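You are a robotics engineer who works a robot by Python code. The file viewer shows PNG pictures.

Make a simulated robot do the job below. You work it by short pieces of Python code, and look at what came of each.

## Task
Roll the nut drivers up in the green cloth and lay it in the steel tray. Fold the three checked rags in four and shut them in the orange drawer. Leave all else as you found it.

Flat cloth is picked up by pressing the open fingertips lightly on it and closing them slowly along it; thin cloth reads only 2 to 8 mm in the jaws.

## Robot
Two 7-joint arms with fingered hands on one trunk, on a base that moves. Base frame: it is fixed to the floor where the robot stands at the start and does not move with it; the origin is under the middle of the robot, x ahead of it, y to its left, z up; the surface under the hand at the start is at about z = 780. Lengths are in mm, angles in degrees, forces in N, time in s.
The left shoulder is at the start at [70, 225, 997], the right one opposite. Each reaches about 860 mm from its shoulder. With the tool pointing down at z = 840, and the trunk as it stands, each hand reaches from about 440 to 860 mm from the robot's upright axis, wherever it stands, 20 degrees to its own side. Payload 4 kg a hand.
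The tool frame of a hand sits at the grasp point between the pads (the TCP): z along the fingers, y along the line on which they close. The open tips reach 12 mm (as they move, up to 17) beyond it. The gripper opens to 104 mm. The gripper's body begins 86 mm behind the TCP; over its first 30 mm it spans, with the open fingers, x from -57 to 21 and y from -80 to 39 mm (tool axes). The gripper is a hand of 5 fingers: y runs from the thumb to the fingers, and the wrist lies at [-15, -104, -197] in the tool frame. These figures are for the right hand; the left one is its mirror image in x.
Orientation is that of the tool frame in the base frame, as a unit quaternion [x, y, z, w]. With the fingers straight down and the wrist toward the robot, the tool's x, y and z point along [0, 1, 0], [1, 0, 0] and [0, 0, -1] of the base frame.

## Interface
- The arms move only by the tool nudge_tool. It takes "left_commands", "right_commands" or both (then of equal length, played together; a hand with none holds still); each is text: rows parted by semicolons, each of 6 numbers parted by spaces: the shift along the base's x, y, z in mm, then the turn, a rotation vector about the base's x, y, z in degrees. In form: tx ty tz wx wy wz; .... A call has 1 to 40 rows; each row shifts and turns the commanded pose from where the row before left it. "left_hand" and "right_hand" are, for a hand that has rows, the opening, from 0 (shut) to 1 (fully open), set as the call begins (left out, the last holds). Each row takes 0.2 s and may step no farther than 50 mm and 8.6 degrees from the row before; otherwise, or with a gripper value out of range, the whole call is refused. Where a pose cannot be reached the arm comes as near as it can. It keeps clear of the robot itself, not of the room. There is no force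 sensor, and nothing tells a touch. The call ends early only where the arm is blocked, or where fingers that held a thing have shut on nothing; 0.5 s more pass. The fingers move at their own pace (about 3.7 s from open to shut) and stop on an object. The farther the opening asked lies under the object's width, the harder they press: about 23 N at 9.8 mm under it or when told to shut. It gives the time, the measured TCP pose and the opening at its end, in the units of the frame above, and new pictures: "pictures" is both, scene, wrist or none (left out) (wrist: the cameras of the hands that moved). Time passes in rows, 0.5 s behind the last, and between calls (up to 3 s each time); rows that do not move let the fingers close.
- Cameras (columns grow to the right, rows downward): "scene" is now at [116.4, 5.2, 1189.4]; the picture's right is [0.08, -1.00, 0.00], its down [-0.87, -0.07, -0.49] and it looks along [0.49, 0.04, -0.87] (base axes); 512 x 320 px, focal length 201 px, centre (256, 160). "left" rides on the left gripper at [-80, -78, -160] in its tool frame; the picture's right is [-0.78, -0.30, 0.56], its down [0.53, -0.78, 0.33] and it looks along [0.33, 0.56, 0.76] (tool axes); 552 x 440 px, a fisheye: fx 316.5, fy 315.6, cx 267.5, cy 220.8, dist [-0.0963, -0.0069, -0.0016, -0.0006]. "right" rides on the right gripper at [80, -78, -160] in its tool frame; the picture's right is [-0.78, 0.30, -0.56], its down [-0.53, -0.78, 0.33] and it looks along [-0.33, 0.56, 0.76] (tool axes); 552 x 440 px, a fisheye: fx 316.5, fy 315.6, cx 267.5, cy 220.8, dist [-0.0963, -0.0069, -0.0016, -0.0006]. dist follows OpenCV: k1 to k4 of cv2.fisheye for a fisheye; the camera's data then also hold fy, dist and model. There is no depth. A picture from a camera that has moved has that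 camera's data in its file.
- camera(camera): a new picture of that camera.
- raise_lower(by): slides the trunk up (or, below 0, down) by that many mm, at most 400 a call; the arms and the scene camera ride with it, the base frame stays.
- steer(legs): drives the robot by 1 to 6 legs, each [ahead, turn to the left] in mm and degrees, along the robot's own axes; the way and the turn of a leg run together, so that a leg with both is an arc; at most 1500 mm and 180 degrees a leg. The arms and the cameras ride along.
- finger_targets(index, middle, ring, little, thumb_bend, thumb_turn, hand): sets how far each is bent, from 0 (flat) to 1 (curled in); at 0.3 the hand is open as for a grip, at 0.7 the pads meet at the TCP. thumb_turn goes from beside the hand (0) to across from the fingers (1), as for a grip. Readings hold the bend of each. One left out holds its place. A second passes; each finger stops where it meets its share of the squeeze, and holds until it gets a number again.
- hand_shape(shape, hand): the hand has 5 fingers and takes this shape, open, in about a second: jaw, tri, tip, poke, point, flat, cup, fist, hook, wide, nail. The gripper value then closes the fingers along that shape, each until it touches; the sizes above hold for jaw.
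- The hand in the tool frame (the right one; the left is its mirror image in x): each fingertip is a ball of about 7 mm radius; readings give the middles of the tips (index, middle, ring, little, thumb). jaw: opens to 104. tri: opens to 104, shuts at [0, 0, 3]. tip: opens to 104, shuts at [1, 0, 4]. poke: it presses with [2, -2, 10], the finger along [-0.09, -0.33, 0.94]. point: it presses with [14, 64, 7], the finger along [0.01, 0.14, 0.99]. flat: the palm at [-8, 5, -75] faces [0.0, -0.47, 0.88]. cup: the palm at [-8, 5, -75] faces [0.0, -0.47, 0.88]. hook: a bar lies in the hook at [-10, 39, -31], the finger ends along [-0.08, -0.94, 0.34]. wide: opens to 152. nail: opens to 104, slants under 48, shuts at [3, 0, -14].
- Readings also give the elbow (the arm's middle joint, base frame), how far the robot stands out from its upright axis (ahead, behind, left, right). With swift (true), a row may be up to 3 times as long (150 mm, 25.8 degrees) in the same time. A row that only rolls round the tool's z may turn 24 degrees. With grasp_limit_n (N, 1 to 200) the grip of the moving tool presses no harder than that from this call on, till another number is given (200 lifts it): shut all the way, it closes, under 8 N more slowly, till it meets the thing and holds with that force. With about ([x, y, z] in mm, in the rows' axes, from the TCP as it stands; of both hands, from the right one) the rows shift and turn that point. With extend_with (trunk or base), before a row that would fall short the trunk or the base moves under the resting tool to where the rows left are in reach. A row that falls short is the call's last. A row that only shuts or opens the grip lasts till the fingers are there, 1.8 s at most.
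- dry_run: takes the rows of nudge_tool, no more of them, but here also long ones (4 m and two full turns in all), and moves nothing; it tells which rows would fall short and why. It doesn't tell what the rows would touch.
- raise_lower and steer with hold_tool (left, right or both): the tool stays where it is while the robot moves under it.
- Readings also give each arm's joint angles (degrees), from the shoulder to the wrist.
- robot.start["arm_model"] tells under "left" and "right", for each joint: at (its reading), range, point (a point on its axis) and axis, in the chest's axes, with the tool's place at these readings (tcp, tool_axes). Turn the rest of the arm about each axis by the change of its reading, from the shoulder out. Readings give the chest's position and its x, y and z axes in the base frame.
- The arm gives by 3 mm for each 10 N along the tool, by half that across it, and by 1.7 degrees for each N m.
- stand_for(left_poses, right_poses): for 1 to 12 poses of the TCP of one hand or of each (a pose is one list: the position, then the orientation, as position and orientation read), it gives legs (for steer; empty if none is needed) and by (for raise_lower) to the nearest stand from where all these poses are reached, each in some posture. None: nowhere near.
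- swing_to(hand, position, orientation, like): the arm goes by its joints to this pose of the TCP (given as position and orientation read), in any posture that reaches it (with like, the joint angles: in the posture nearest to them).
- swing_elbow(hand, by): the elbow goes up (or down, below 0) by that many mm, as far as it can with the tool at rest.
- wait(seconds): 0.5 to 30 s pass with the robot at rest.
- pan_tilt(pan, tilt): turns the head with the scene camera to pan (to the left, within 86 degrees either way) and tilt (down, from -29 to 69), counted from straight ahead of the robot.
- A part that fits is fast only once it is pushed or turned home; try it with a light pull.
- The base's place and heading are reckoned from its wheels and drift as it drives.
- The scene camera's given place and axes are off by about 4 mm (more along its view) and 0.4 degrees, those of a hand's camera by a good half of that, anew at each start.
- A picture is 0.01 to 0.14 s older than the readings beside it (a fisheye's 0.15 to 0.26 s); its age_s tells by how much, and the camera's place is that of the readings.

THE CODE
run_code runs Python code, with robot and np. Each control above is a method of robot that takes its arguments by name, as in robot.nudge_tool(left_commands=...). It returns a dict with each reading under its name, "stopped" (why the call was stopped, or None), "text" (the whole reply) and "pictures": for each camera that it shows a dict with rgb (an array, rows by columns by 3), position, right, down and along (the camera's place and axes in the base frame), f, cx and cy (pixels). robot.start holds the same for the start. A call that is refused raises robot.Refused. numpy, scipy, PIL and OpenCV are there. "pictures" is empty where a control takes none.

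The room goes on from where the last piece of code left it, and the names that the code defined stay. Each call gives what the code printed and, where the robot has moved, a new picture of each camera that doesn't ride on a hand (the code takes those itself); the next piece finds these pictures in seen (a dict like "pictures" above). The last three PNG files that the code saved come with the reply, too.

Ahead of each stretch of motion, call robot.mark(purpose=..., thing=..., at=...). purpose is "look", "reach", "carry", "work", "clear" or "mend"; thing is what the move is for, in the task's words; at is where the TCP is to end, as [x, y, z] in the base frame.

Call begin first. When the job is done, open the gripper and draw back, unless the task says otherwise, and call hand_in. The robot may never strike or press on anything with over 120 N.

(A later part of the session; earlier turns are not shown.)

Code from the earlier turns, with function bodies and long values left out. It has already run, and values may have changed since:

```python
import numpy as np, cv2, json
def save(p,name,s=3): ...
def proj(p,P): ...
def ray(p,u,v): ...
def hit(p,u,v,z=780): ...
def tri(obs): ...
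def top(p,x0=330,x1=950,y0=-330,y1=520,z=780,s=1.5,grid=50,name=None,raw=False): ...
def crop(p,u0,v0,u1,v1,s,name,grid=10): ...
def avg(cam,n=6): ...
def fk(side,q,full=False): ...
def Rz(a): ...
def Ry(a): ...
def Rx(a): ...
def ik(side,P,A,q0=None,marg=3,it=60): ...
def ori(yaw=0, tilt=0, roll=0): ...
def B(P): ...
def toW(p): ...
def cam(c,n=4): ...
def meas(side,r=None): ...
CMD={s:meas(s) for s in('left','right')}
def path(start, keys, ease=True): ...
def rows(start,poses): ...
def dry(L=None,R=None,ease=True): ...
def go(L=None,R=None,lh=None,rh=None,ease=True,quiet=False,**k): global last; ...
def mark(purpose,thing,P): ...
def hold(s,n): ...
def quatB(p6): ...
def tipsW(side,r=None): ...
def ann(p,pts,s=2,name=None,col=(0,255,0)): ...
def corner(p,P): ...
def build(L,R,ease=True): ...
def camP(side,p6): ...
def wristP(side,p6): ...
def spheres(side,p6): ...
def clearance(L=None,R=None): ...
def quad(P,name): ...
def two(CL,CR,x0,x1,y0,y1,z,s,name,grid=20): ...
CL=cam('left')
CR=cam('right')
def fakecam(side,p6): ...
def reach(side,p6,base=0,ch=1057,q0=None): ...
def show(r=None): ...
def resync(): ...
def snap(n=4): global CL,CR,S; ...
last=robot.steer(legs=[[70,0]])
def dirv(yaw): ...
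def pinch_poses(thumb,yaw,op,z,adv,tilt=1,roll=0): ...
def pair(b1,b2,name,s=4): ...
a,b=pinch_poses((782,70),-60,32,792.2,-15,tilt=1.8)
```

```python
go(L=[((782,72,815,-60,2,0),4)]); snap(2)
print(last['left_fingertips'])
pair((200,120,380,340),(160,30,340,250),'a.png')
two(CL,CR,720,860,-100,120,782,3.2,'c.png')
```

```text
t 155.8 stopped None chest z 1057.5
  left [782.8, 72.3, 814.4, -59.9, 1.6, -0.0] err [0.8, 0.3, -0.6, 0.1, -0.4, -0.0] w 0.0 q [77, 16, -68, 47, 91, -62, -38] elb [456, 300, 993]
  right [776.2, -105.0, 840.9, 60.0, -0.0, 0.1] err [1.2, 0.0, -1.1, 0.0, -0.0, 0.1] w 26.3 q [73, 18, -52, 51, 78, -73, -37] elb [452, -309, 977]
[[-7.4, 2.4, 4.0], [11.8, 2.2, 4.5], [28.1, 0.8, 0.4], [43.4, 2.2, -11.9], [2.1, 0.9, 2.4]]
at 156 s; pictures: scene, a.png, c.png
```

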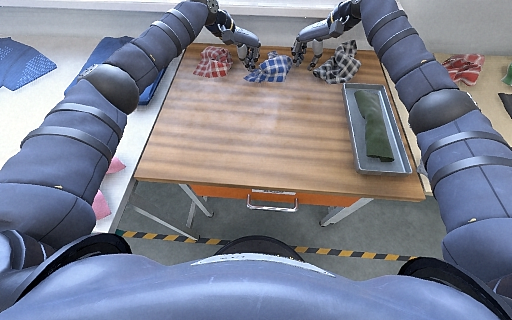

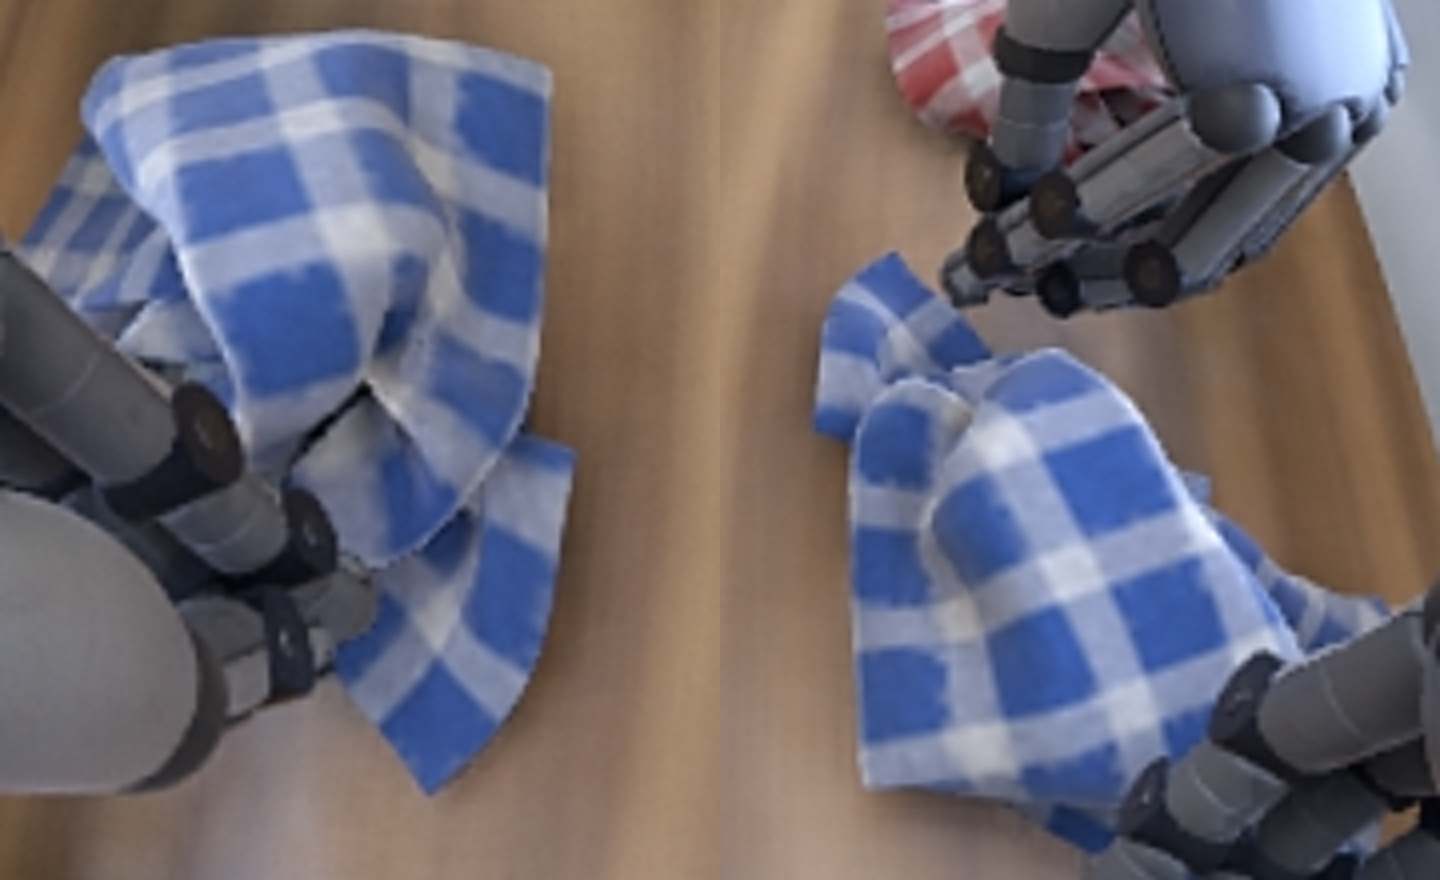

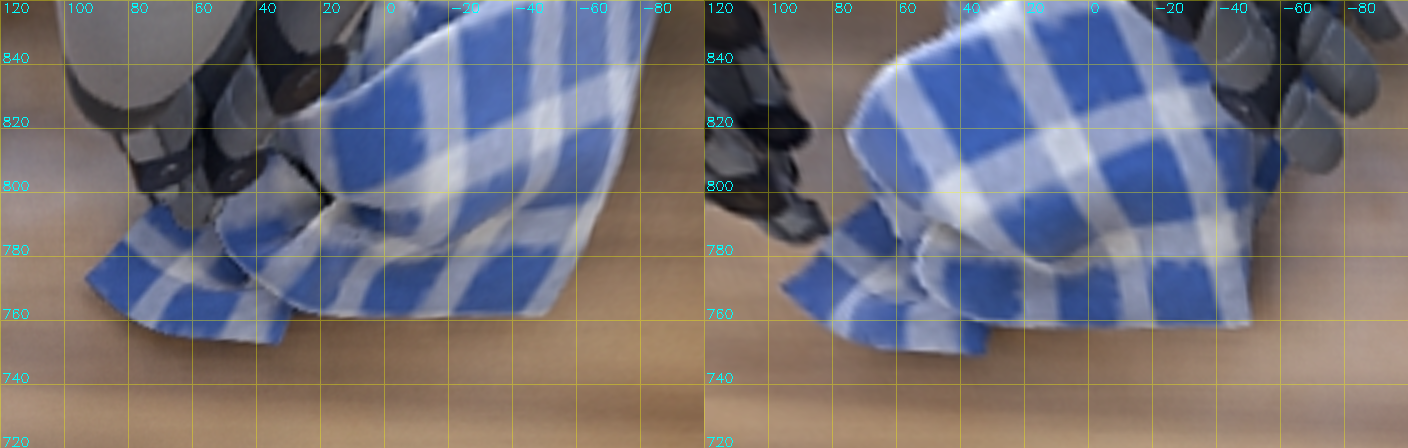

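```python
print(tri([(CL,200+430/4,120+795/4),(CR,160+(893-720)/4,30+253/4)]))
a,b=pinch_poses((752,89),-37,32,790.8,16,tilt=2.8)
mark('mend','blue checked rag, left corner',a)
go(L=[(a+[0,0,15,0,0,0],5),(a,3)],lh=32)
print(tipsW('left').round(1)); snap(1)
pair((200,160,380,380),(140,30,320,250),'a.png')
```

```text
(array([770.7,  93.6, 783.4]), array([0.9, 0.9]))
t 158.1 stopped None chest z 1057.3
  left [772.1, 75.0, 792.9, -36.9, 2.7, -0.0] err [1.3, 0.2, 2.1, 0.1, -0.1, -0.0] w 32.2 q [75, 24, -76, 66, 72, -52, 4] elb [442, 341, 983]
  right [775.5, -104.9, 841.5, 60.0, 0.1, 0.0] err [0.5, 0.1, -0.5, 0.0, 0.1, 0.0] w 26.3 q [73, 18, -52, 51, 78, -73, -37] elb [452, -309, 977]
[[787.1  56.3 790. ]
 [797.6  70.2 789.6]
 [807.4  83.1 794.1]
 [817.3  94.9 806. ]
 [752.7  89.  788.8]]
at 158 s; pictures: scene, a.png
```

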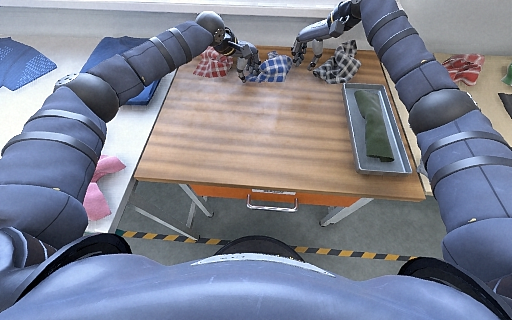

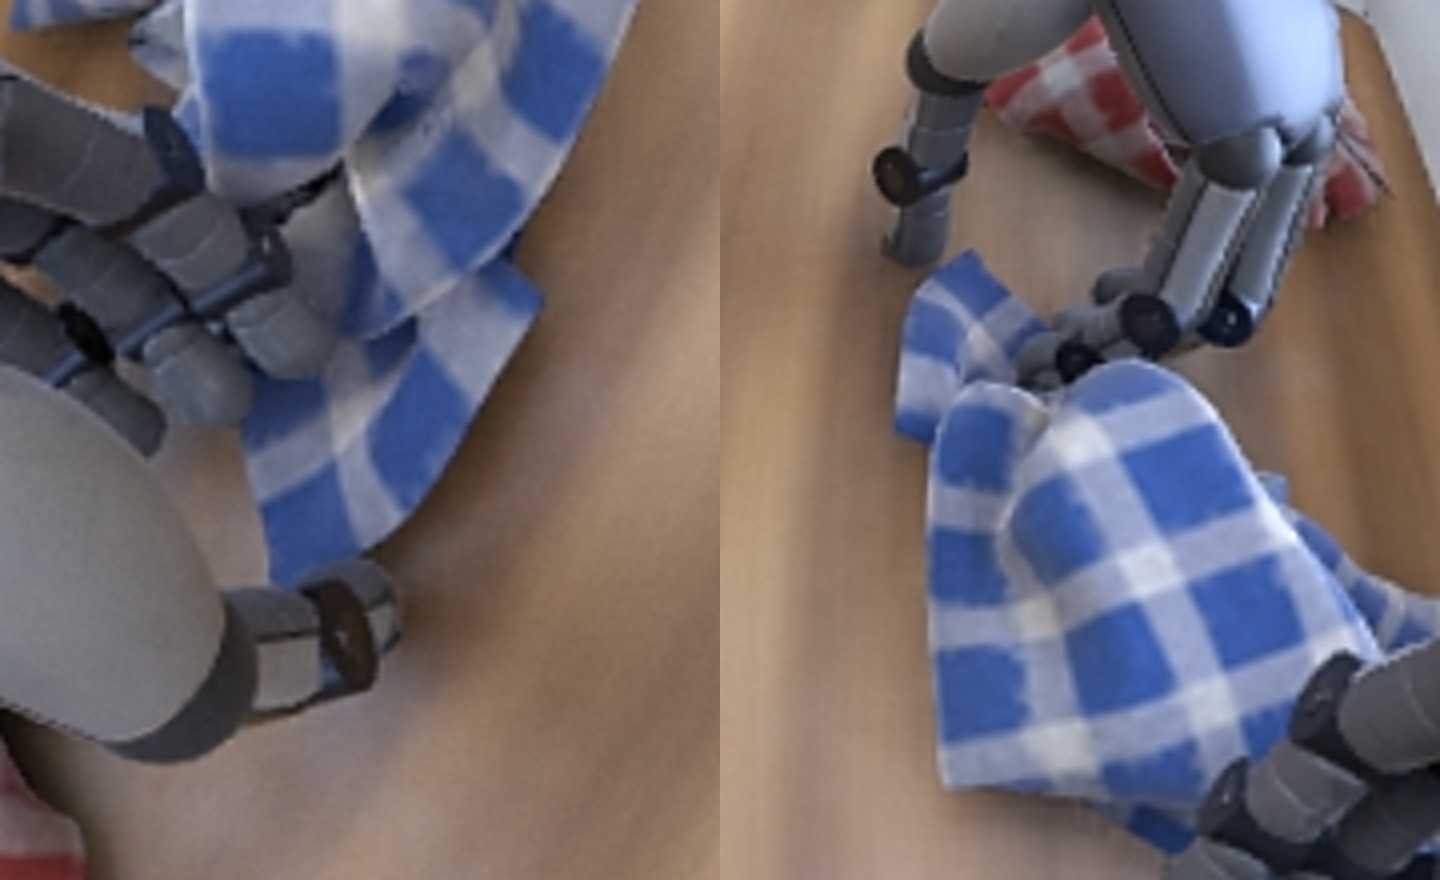

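```python
go(L=[((a+b)/2+[0,0,.3,0,0,0],3)],lh=15,ease=False)
print(last['left_fingertips'],tipsW('left').round(1)); snap(1)
pair((200,160,380,380),(140,30,320,250),'a.png')
go(L=[(b+[0,0,.6,0,0,0],3),(b+[0,0,.6,0,0,0],1)],lh=0,grasp_limit_n=15,ease=False)
print(last['left_fingertips'],tipsW('left').round(1)); snap(1)
pair((200,160,380,380),(140,30,320,250),'b.png')
```

```text
t 159.2 stopped None chest z 1057.2
  left [779.0, 69.7, 792.0, -36.9, 2.8, 0.1] err [1.8, -0.3, 0.9, 0.1, -0.0, 0.1] w 17.8 q [76, 22, -76, 63, 72, -51, 3] elb [446, 332, 983]
  right [775.9, -105.2, 840.9, 60.0, 0.1, 0.1] err [0.9, -0.2, -1.1, 0.0, 0.1, 0.1] w 26.3 q [73, 18, -52, 51, 78, -73, -37] elb [452, -309, 977]
[[-6.2, 11.6, 2.9], [11.0, 12.2, 1.4], [28.3, 11.1, -0.7], [42.0, 12.8, -11.8], [-0.1, -8.8, -0.7]] [[784.7  57.7 789.7]
 [795.4  71.1 791.2]
 [804.8  85.7 793.3]
 [814.   95.9 804.5]
 [771.9  74.9 792.3]]
t 160.7 stopped None chest z 1057.2
  left [784.4, 64.8, 793.8, -36.9, 2.8, 0.1] err [0.8, -0.5, 2.4, 0.1, -0.0, 0.1] w 5.5 q [76, 20, -76, 61, 73, -52, 2] elb [448, 323, 985]
  right [775.5, -104.9, 841.3, 60.0, 0.1, 0.0] err [0.5, 0.1, -0.7, 0.0, 0.1, 0.0] w 26.3 q [73, 18, -52, 51, 78, -73, -37] elb [452, -309, 977]
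[[-5.3, 5.5, 2.0], [13.1, 8.5, 2.7], [28.7, 3.5, -0.3], [43.4, 6.0, -11.9], [-0.7, -2.1, -0.1]] [[785.7  57.2 792.1]
 [799.1  70.1 791.5]
 [804.4  85.6 794.3]
 [814.8  96.2 806. ]
 [782.3  65.5 793.8]]
at 161 s; pictures: scene, a.png, b.png
```

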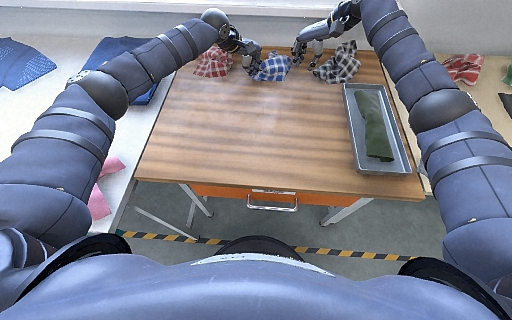

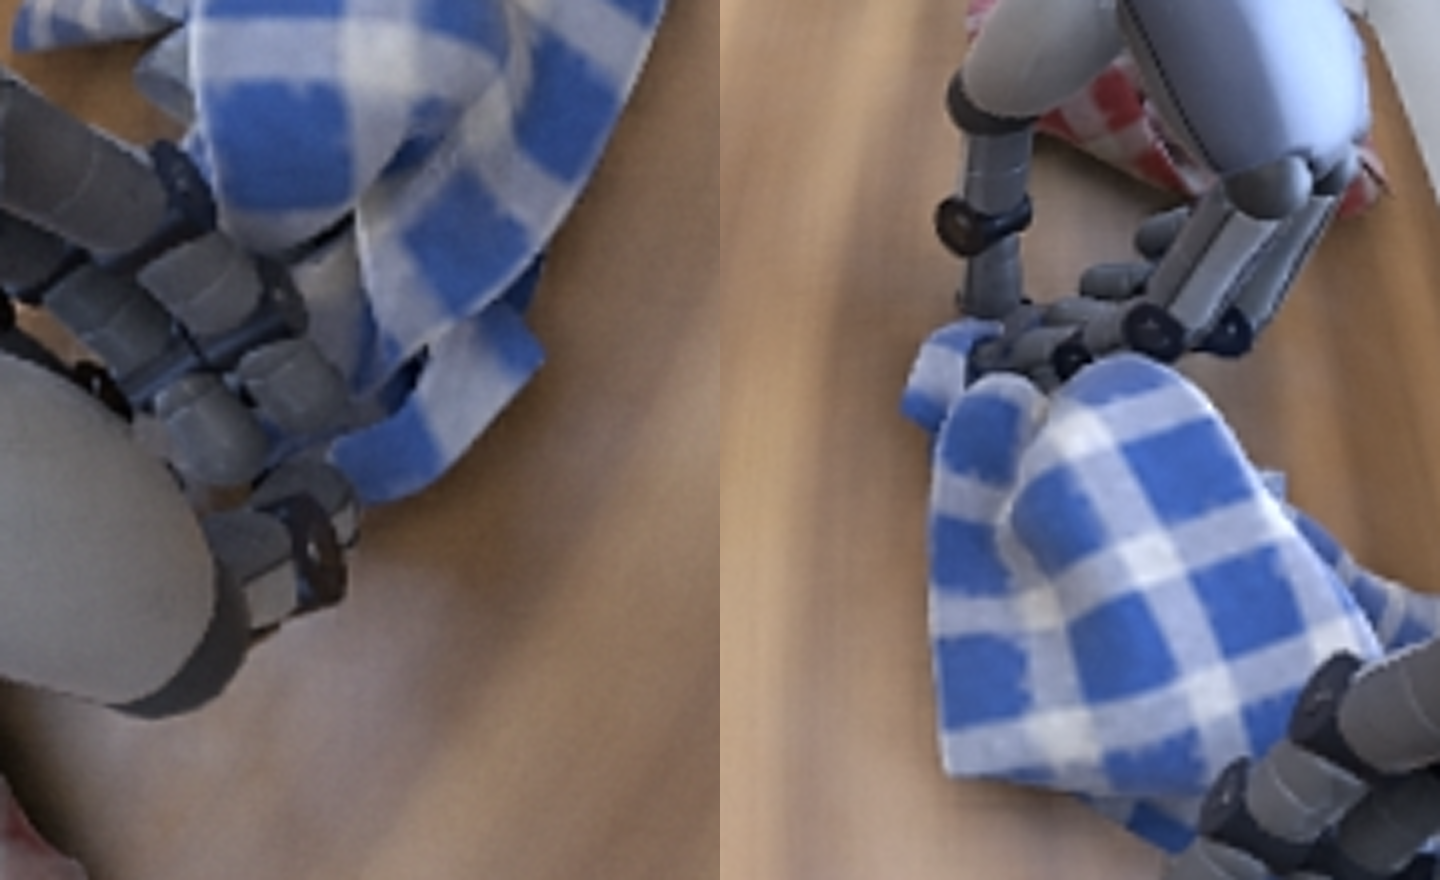

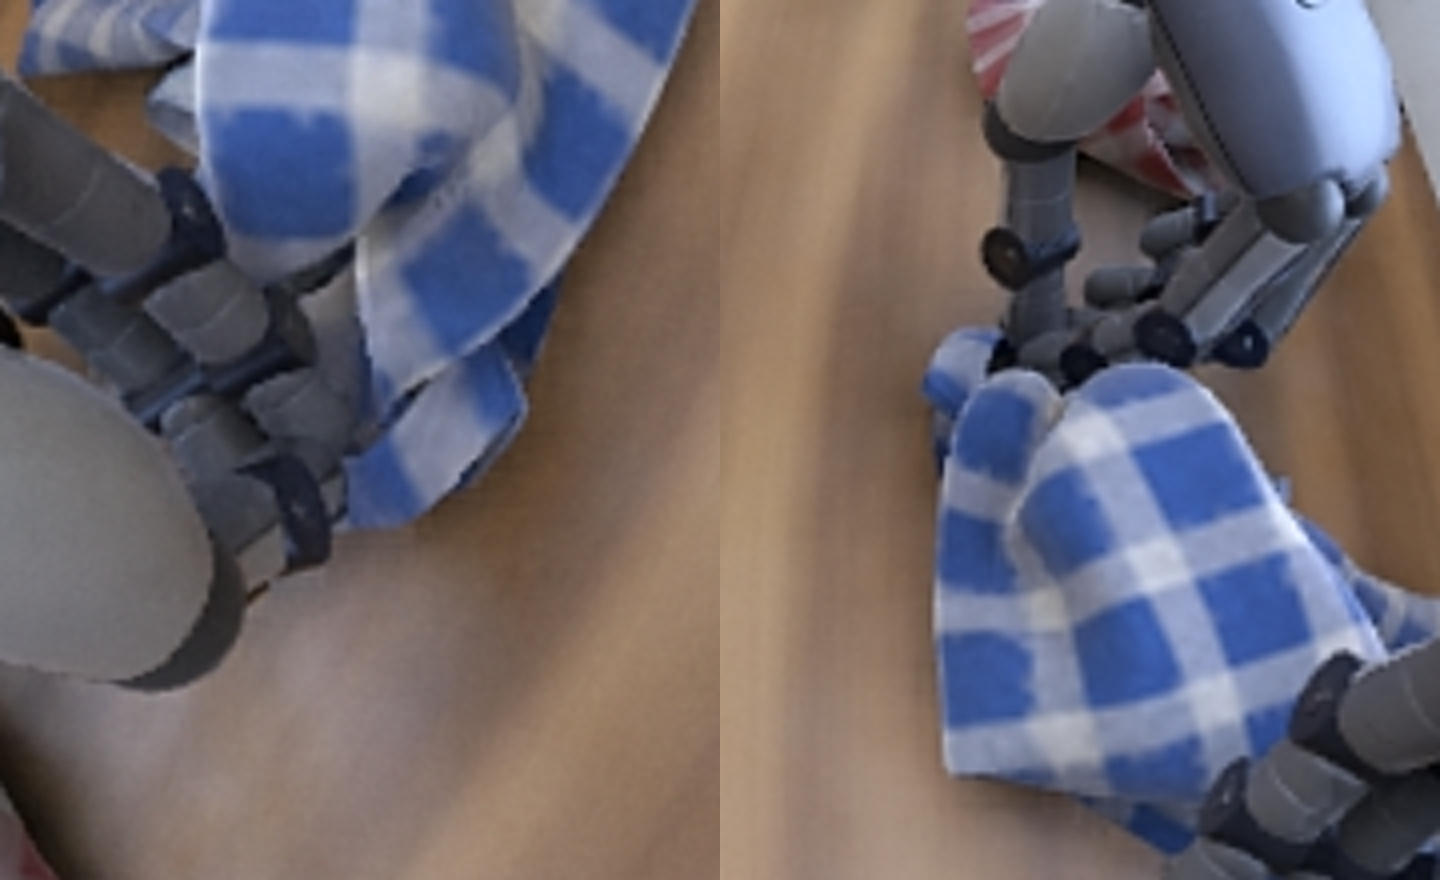

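```python
mark('work','blue checked rag, spreading',(765,105,822))
Lk=[((778,75,812,-40,2,0),3),((762,108,824,-45,0,0),5)]
Rk=[(CMD['right'],3),((772,-42,838,62,0,0),6)]
print(clearance(Lk,Rk))
go(L=Lk,R=Rk,rh=34); snap()
ann(CL,[],name='a.png'); ann(CR,[],name='b.png')
two(CL,CR,720,880,-100,120,782,3.2,'c.png')
```

```text
[95, 97, 100, 100, 96, 89, 81, 72, 65]
t 162.5 stopped stopped in row 7 (left hand): the held thing left the tool; the commanded pose is now the measured one chest z 1056.8
  left [767.0, 101.0, 821.4, -43.9, 0.4, 0.0] err [5.0, -7.0, -2.6, 1.1, 0.4, 0.0] w 0.0 q [78, 26, -75, 64, 81, -57, -9] elb [440, 353, 1000]
  right [774.8, -68.5, 839.5, 60.9, -0.0, 0.1] err [2.8, -26.5, 1.5, -1.1, -0.0, 0.1] w 34.0 q [74, 14, -52, 50, 76, -72, -35] elb [457, -288, 977]
t: 162.5
left_position: [719.8, 283.6, 821.4]
left_orientation: [0.866, 0.501, 0.002, 0.003]
left_grip_width: 0.0
left_shape: jaw
left_bend: [0.7, 0.71, 0.71, 0.71, 0.71, 1.0]
left_fingertips: [[-6.0, 6.2, 4.4], [11.3, 3.6, 2.3], [28.7, 3.5, -0.3], [43.4, 6.0, -11.9], [0.2, -4.8, 2.1]]
left_joint angles: [78.2, 25.9, -74.7, 64.5, 81.4, -57.3, -8.9]
left_elbow: [342.0, 449.0, 1000.0]
right_position: [768.3, 121.0, 839.5]
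right_orientation: [0.131, 0.991, 0.0, -0.001]
right_grip_width: 34.0
right_shape: jaw
right_bend: [0.57, 0.57, 0.57, 0.57, 0.57, 1.0]
right_fingertips: [[5.8, 24.0, 3.9], [-10.9, 24.0, 4.3], [-28.0, 25.3, 0.9], [-42.4, 25.8, -12.2], [-0.2, -24.9, 3.6]]
right_joint angles: [73.7, 14.0, -52.5, 49.6, 76.5, -72.5, -35.3]
right_elbow: [513.0, -169.0, 977.0]
left joints allow a turn about the tool's z of: [40.0, -120.0]
right joints allow a turn about the tool's z of: [130.0, -20.0]
trunk travel left (down, up): [-552.0, 388.0]
robot x, y, heading: [69.4, 17.3, 14.4]
stands out: [770.0, 270.0, 430.0, 370.0]
chest position: [69.7, 17.6, 1056.8]
chest axes: [[0.9695, 0.2451, -0.0003], [-0.2451, 0.9695, 0.0], [0.0003, 0.0001, 1.0]]
head pan, tilt: [4.4, 60.8]
stopped in row 7 (left hand): the held thing left the tool; the commanded pose is now the measured one
Traceback (most recent call last):
  File "code53", line 6, in <module>
    go(L=Lk,R=Rk,rh=34); snap()
    ~~^^^^^^^^^^^^^^^^^
  File "code7", line 55, in go
    raise RuntimeError('stopped')
RuntimeError: stopped
at 162 s; pictures: scene
```

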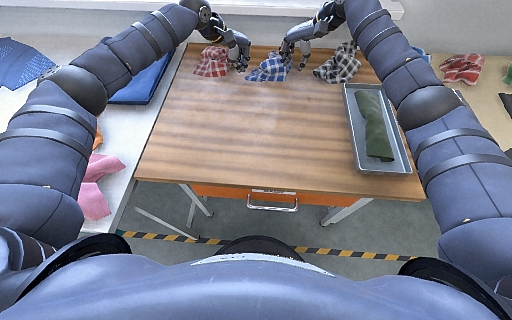

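```python
snap()
ann(CL,[],name='a.png'); ann(CR,[],name='b.png')
two(CL,CR,720,880,-100,120,782,3.2,'c.png')
```

```text
at 162 s; pictures: a.png, b.png, c.png
```

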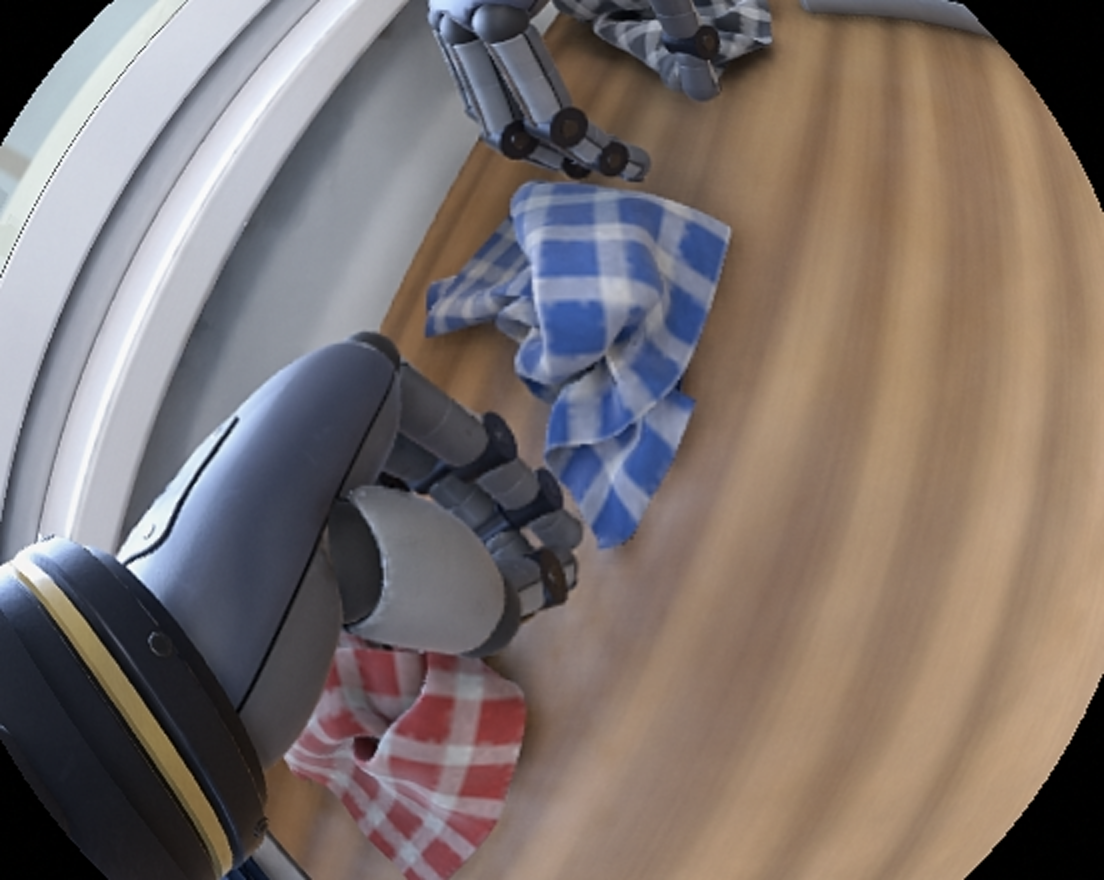

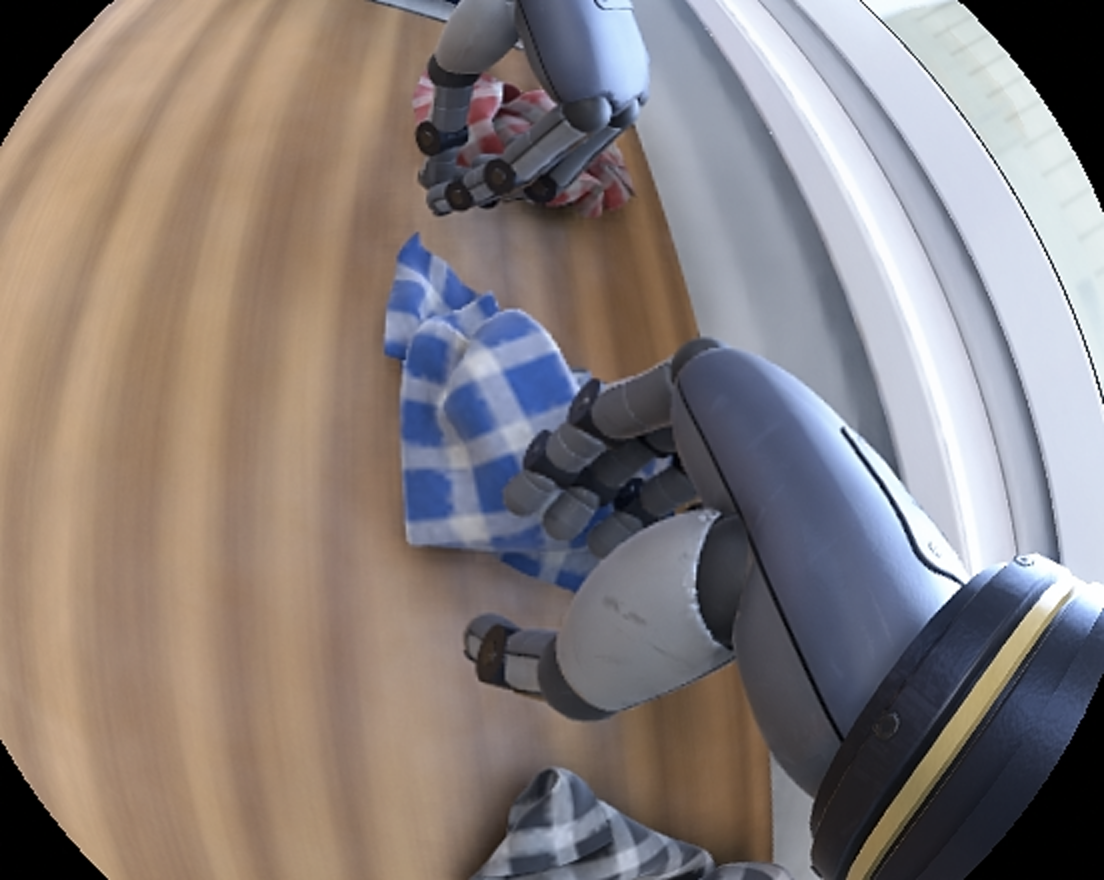

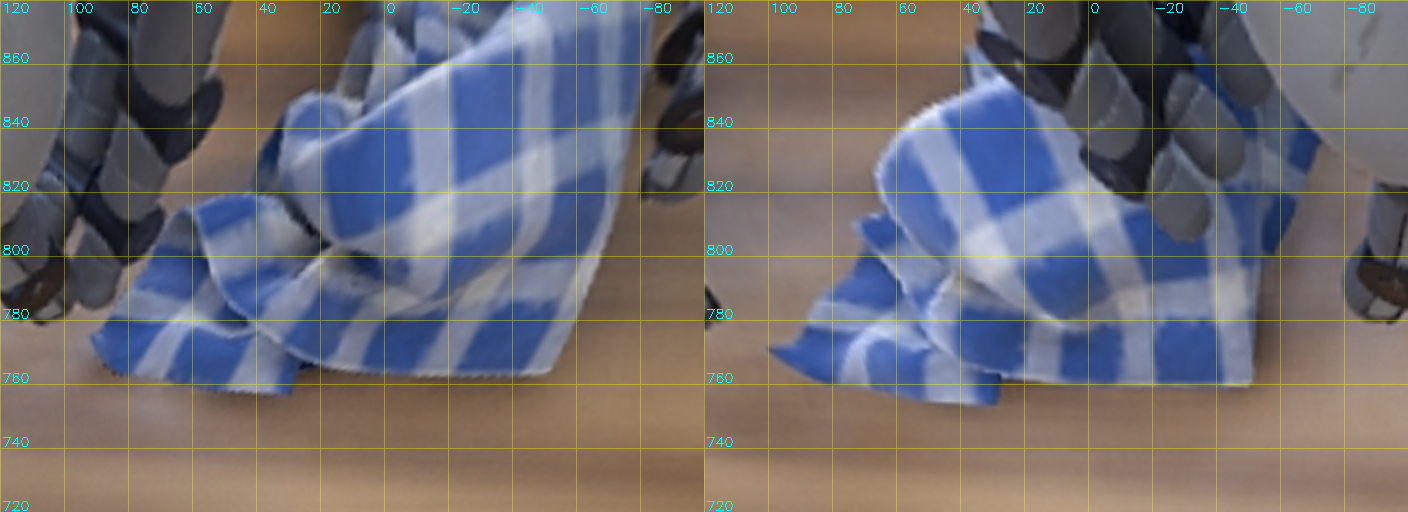

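```python
crop(CL,250,80,380,290,5,'a.png'); crop(CR,180,105,310,305,5,'b.png')
print('C1',tri([(CL,600/2,547/2),(CR,417/2,233/2)]))
print('C2',tri([(CL,730/2,230/2),(CR,407/2,545/2)]))
```

```text
C1 (array([767.7,  91.5, 790.7]), array([0.9, 0.9]))
C2 (array([762.4, -51.2, 779.6]), array([1.7, 1.7]))
at 162 s; pictures: a.png, b.png
```

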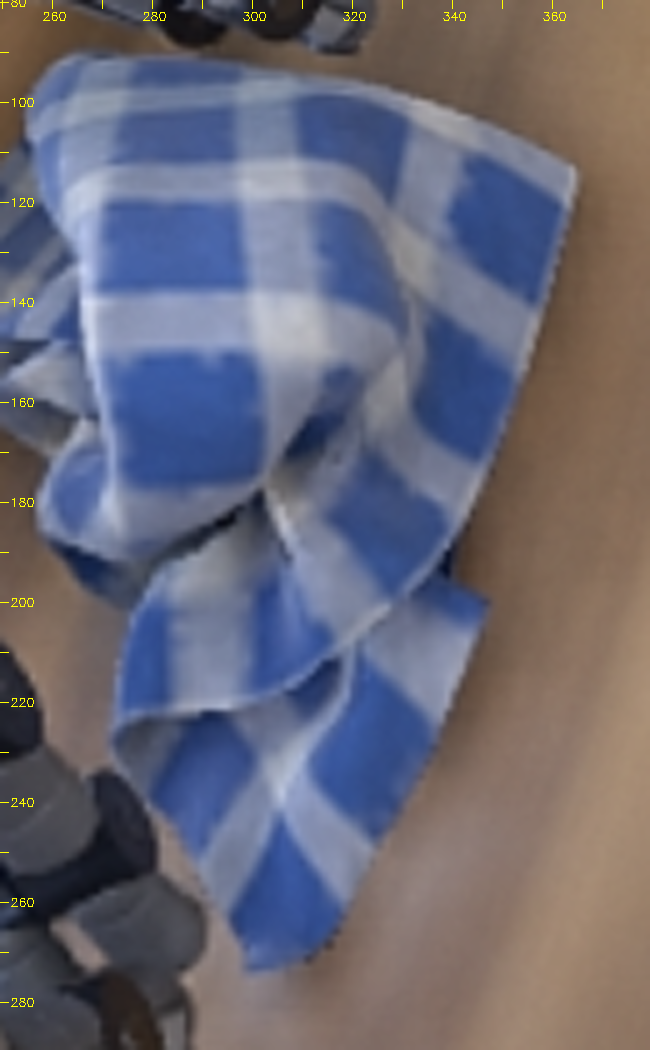

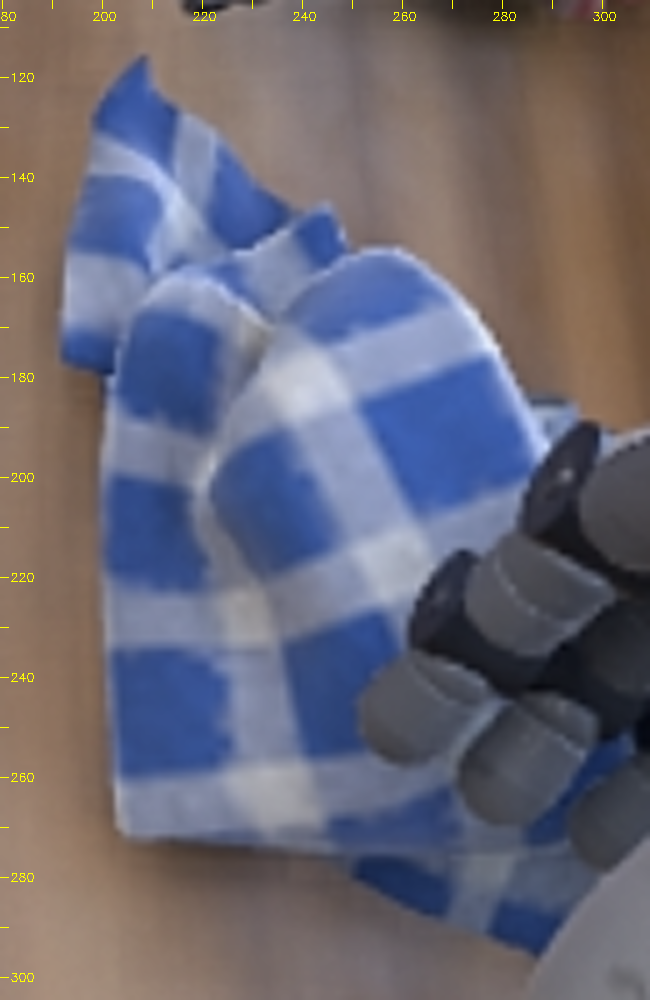

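```python
for a_,b_ in [((340,102.5),(235,273)),((304,95),(278,276)),((335,133),(229,228)),((309,146),(241,181)),((307,237),(216,145)),((326,250),(197,136)),((288,250),(219,128)),((347,200),(191.5,176)),((272,226),(245,146))]:
    print(tri([(CL,*a_),(CR,*b_)]))
```

```text
(array([782.1, -54. , 793.3]), array([1.4, 1.4]))
(array([816.9, -58. , 800.6]), array([1.6, 1.6]))
(array([777.1, -19.7, 796.6]), array([0.2, 0.2]))
(array([776.7,   8.5, 822.1]), array([0.2, 0.2]))
(array([777. ,  64.1, 784.8]), array([0.5, 0.5]))
(array([758. ,  69.8, 785.1]), array([0.6, 0.6]))
(array([778.7,  78.3, 794.8]), array([3.2, 3.2]))
(array([754.9,  29.5, 782.4]), array([1.7, 1.7]))
(array([803.7,  64.3, 793.5]), array([1.3, 1.3]))
at 162 s; pictures: none, as the robot has not moved
```

```python
def thumb_pose(T,yaw,tilt,op,roll=0):
    # TCP pose that puts the thumb tip's middle at T for opening op
    A=ori(yaw,tilt,roll); return np.r_[np.array(T,float)-A@np.array([0,-(op/2+7.5),3.2]),yaw,tilt,roll]
a=thumb_pose((782,-70,789.0),75,28,32)
m=thumb_pose((788,-47,789.0),75,28,24)
b=thumb_pose((789,-41,789.5),75,28,-4)
print(a.round(1),m.round(1),b.round(1))
mark('reach','blue checked rag, right corner',b)
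Rk=[(a+[-3,-8,18,0,0,0],6),(a,3)]
print(clearance(None,Rk)); dry(R=Rk+[(m,3),(b,3)])
go(R=Rk,rh=32); print(tipsW('right').round(1))
go(R=[(m,4)],rh=24,ease=False); print(tipsW('right').round(1)); snap(1)
pair((230,30,410,250),(160,150,340,370),'a.png')
```

```text
[787.  -51.4 802.9  75.   28.    0. ] [792.1 -31.8 801.   75.   28.    0. ] [789.9 -37.8 794.9  75.   28.    0. ]
[86, 87, 88, 89, 90, 88, 86, 83, 81]
{'right': array([8.9, 7.2])}
every row is in reach
right fingertips at the last pose, as now bent (base frame): [[770.0, 178.0, 803.0], [787.0, 177.0, 803.0], [804.0, 176.0, 806.0], [818.0, 171.0, 818.0], [775.0, 134.0, 781.0]]
t 164.7 stopped None chest z 1056.9
  left [766.8, 100.8, 821.5, -43.9, 0.4, 0.0] err [-0.3, -0.2, 0.1, 0.0, 0.0, 0.0] w 0.0 q [78, 26, -75, 64, 81, -57, -9] elb [440, 353, 999]
  right [787.1, -51.3, 803.6, 74.8, 27.9, -0.1] err [0.1, 0.1, 0.7, -0.2, -0.1, -0.1] w 32.6 q [65, 10, -35, 34, 97, -69, -77] elb [445, -273, 933]
[[787.3 -28.9 810.9]
 [803.7 -32.3 810.8]
 [819.2 -38.3 813.4]
 [832.4 -45.9 826.5]
 [782.  -69.6 789.2]]
t 166.0 stopped None chest z 1056.8
  left [767.0, 100.8, 821.3, -43.9, 0.4, 0.0] err [-0.0, -0.2, -0.1, 0.0, 0.0, 0.0] w 0.0 q [78, 26, -75, 64, 81, -57, -9] elb [440, 353, 999]
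  right [792.3, -32.3, 800.8, 74.8, 27.9, -0.1] err [0.2, -0.5, -0.2, -0.2, -0.1, -0.1] w 20.7 q [66, 7, -35, 29, 97, -68, -78] elb [451, -255, 941]
[[790.7 -17.3 804.6]
 [807.3 -19.2 806.1]
 [822.6 -27.3 806.8]
 [835.1 -35.2 819.1]
 [789.5 -40.4 795.3]]
at 166 s; pictures: scene, a.png
```

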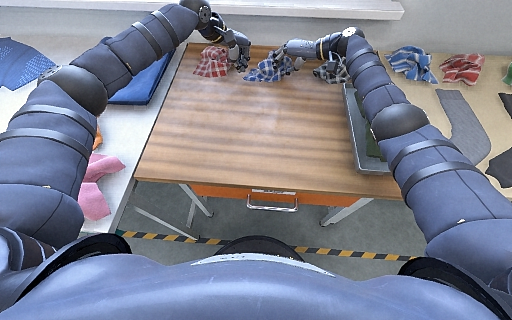

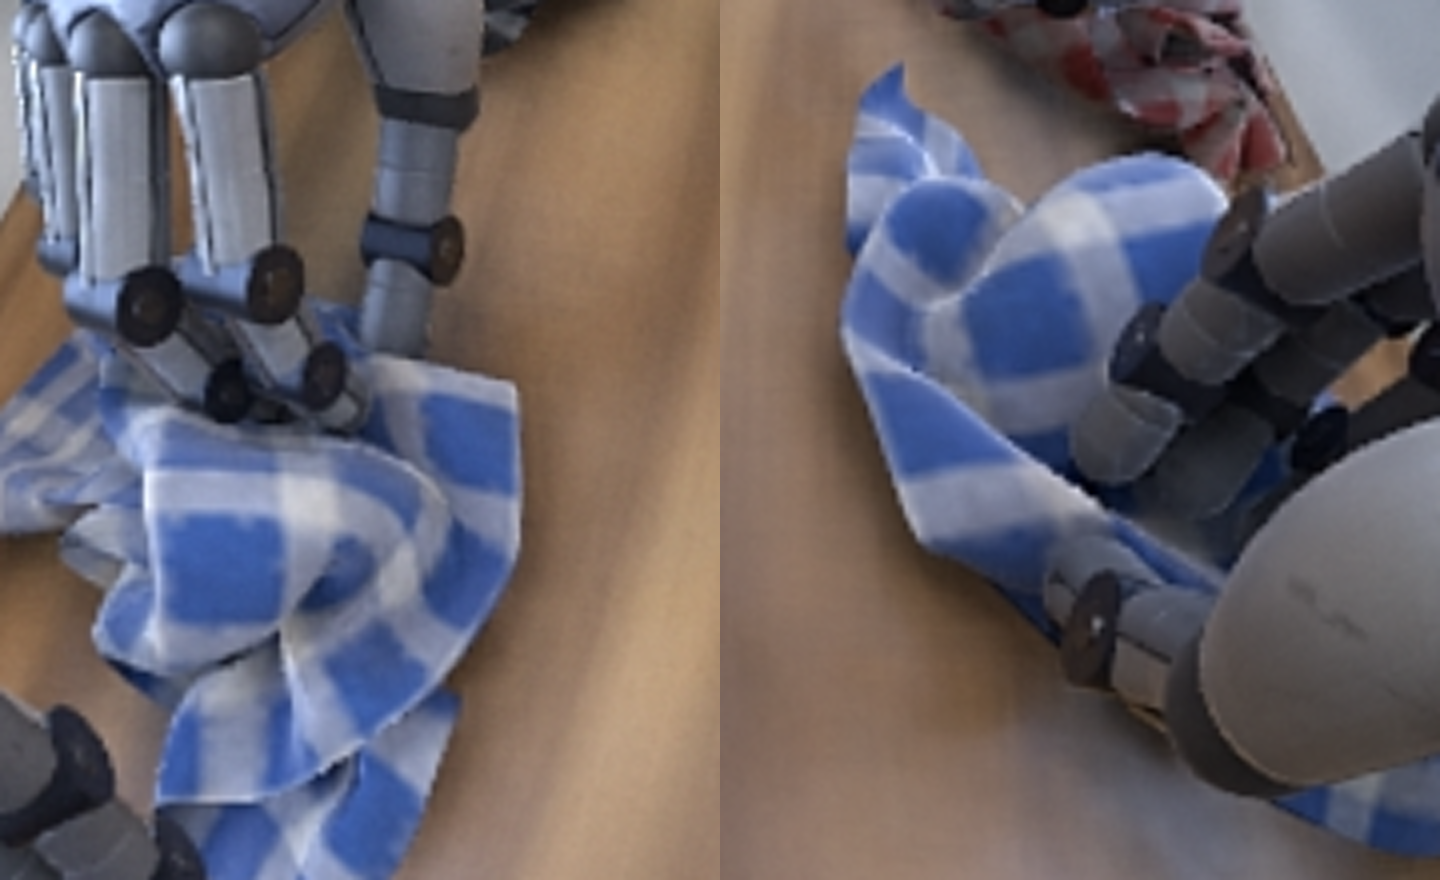

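```python
go(R=[((791,-34,798,75,28,0),4)],rh=0,grasp_limit_n=12,ease=False); print(last['right_fingertips'])
snap(1); pair((230,30,410,250),(160,150,340,370),'a.png')
mark('work','blue checked rag, spreading',(780,-60,822))
go(R=[((784,-52,820,73,24,0),5)]); print(last['right_fingertips'])
snap(); pair((230,30,410,300),(150,100,330,370),'b.png')
two(CL,CR,720,880,-100,120,785,3.2,'c.png')
```

```text
t 167.5 stopped None chest z 1056.8
  left [767.0, 100.8, 821.2, -43.9, 0.4, 0.0] err [-0.0, -0.2, -0.2, 0.0, 0.0, 0.0] w 0.0 q [78, 26, -75, 64, 81, -57, -9] elb [440, 353, 999]
  right [791.7, -34.1, 797.6, 74.8, 27.9, -0.1] err [0.7, -0.1, -0.4, -0.2, -0.1, -0.1] w 10.0 q [66, 8, -34, 29, 97, -68, -79] elb [450, -255, 939]
[[5.4, 9.1, 2.2], [-10.9, 11.6, 2.9], [-28.3, 7.6, -0.1], [-42.6, 10.5, -12.0], [1.6, -3.9, -0.2]]
t 168.9 stopped None chest z 1056.8
  left [767.0, 100.7, 821.3, -43.9, 0.4, 0.0] err [-0.1, -0.3, -0.1, 0.0, 0.0, 0.0] w 0.0 q [78, 26, -75, 64, 81, -57, -9] elb [440, 353, 999]
  right [784.6, -52.4, 819.5, 72.8, 24.1, -0.0] err [0.6, -0.4, -0.5, -0.2, 0.1, -0.0] w 7.4 q [65, 13, -37, 42, 93, -68, -67] elb [443, -283, 932]
[[5.4, 9.1, 2.2], [-10.4, 10.0, 3.3], [-28.5, 4.7, -0.1], [-42.7, 6.9, -11.8], [1.6, -3.9, -0.2]]
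at 169 s; pictures: scene, a.png, b.png, c.png
```

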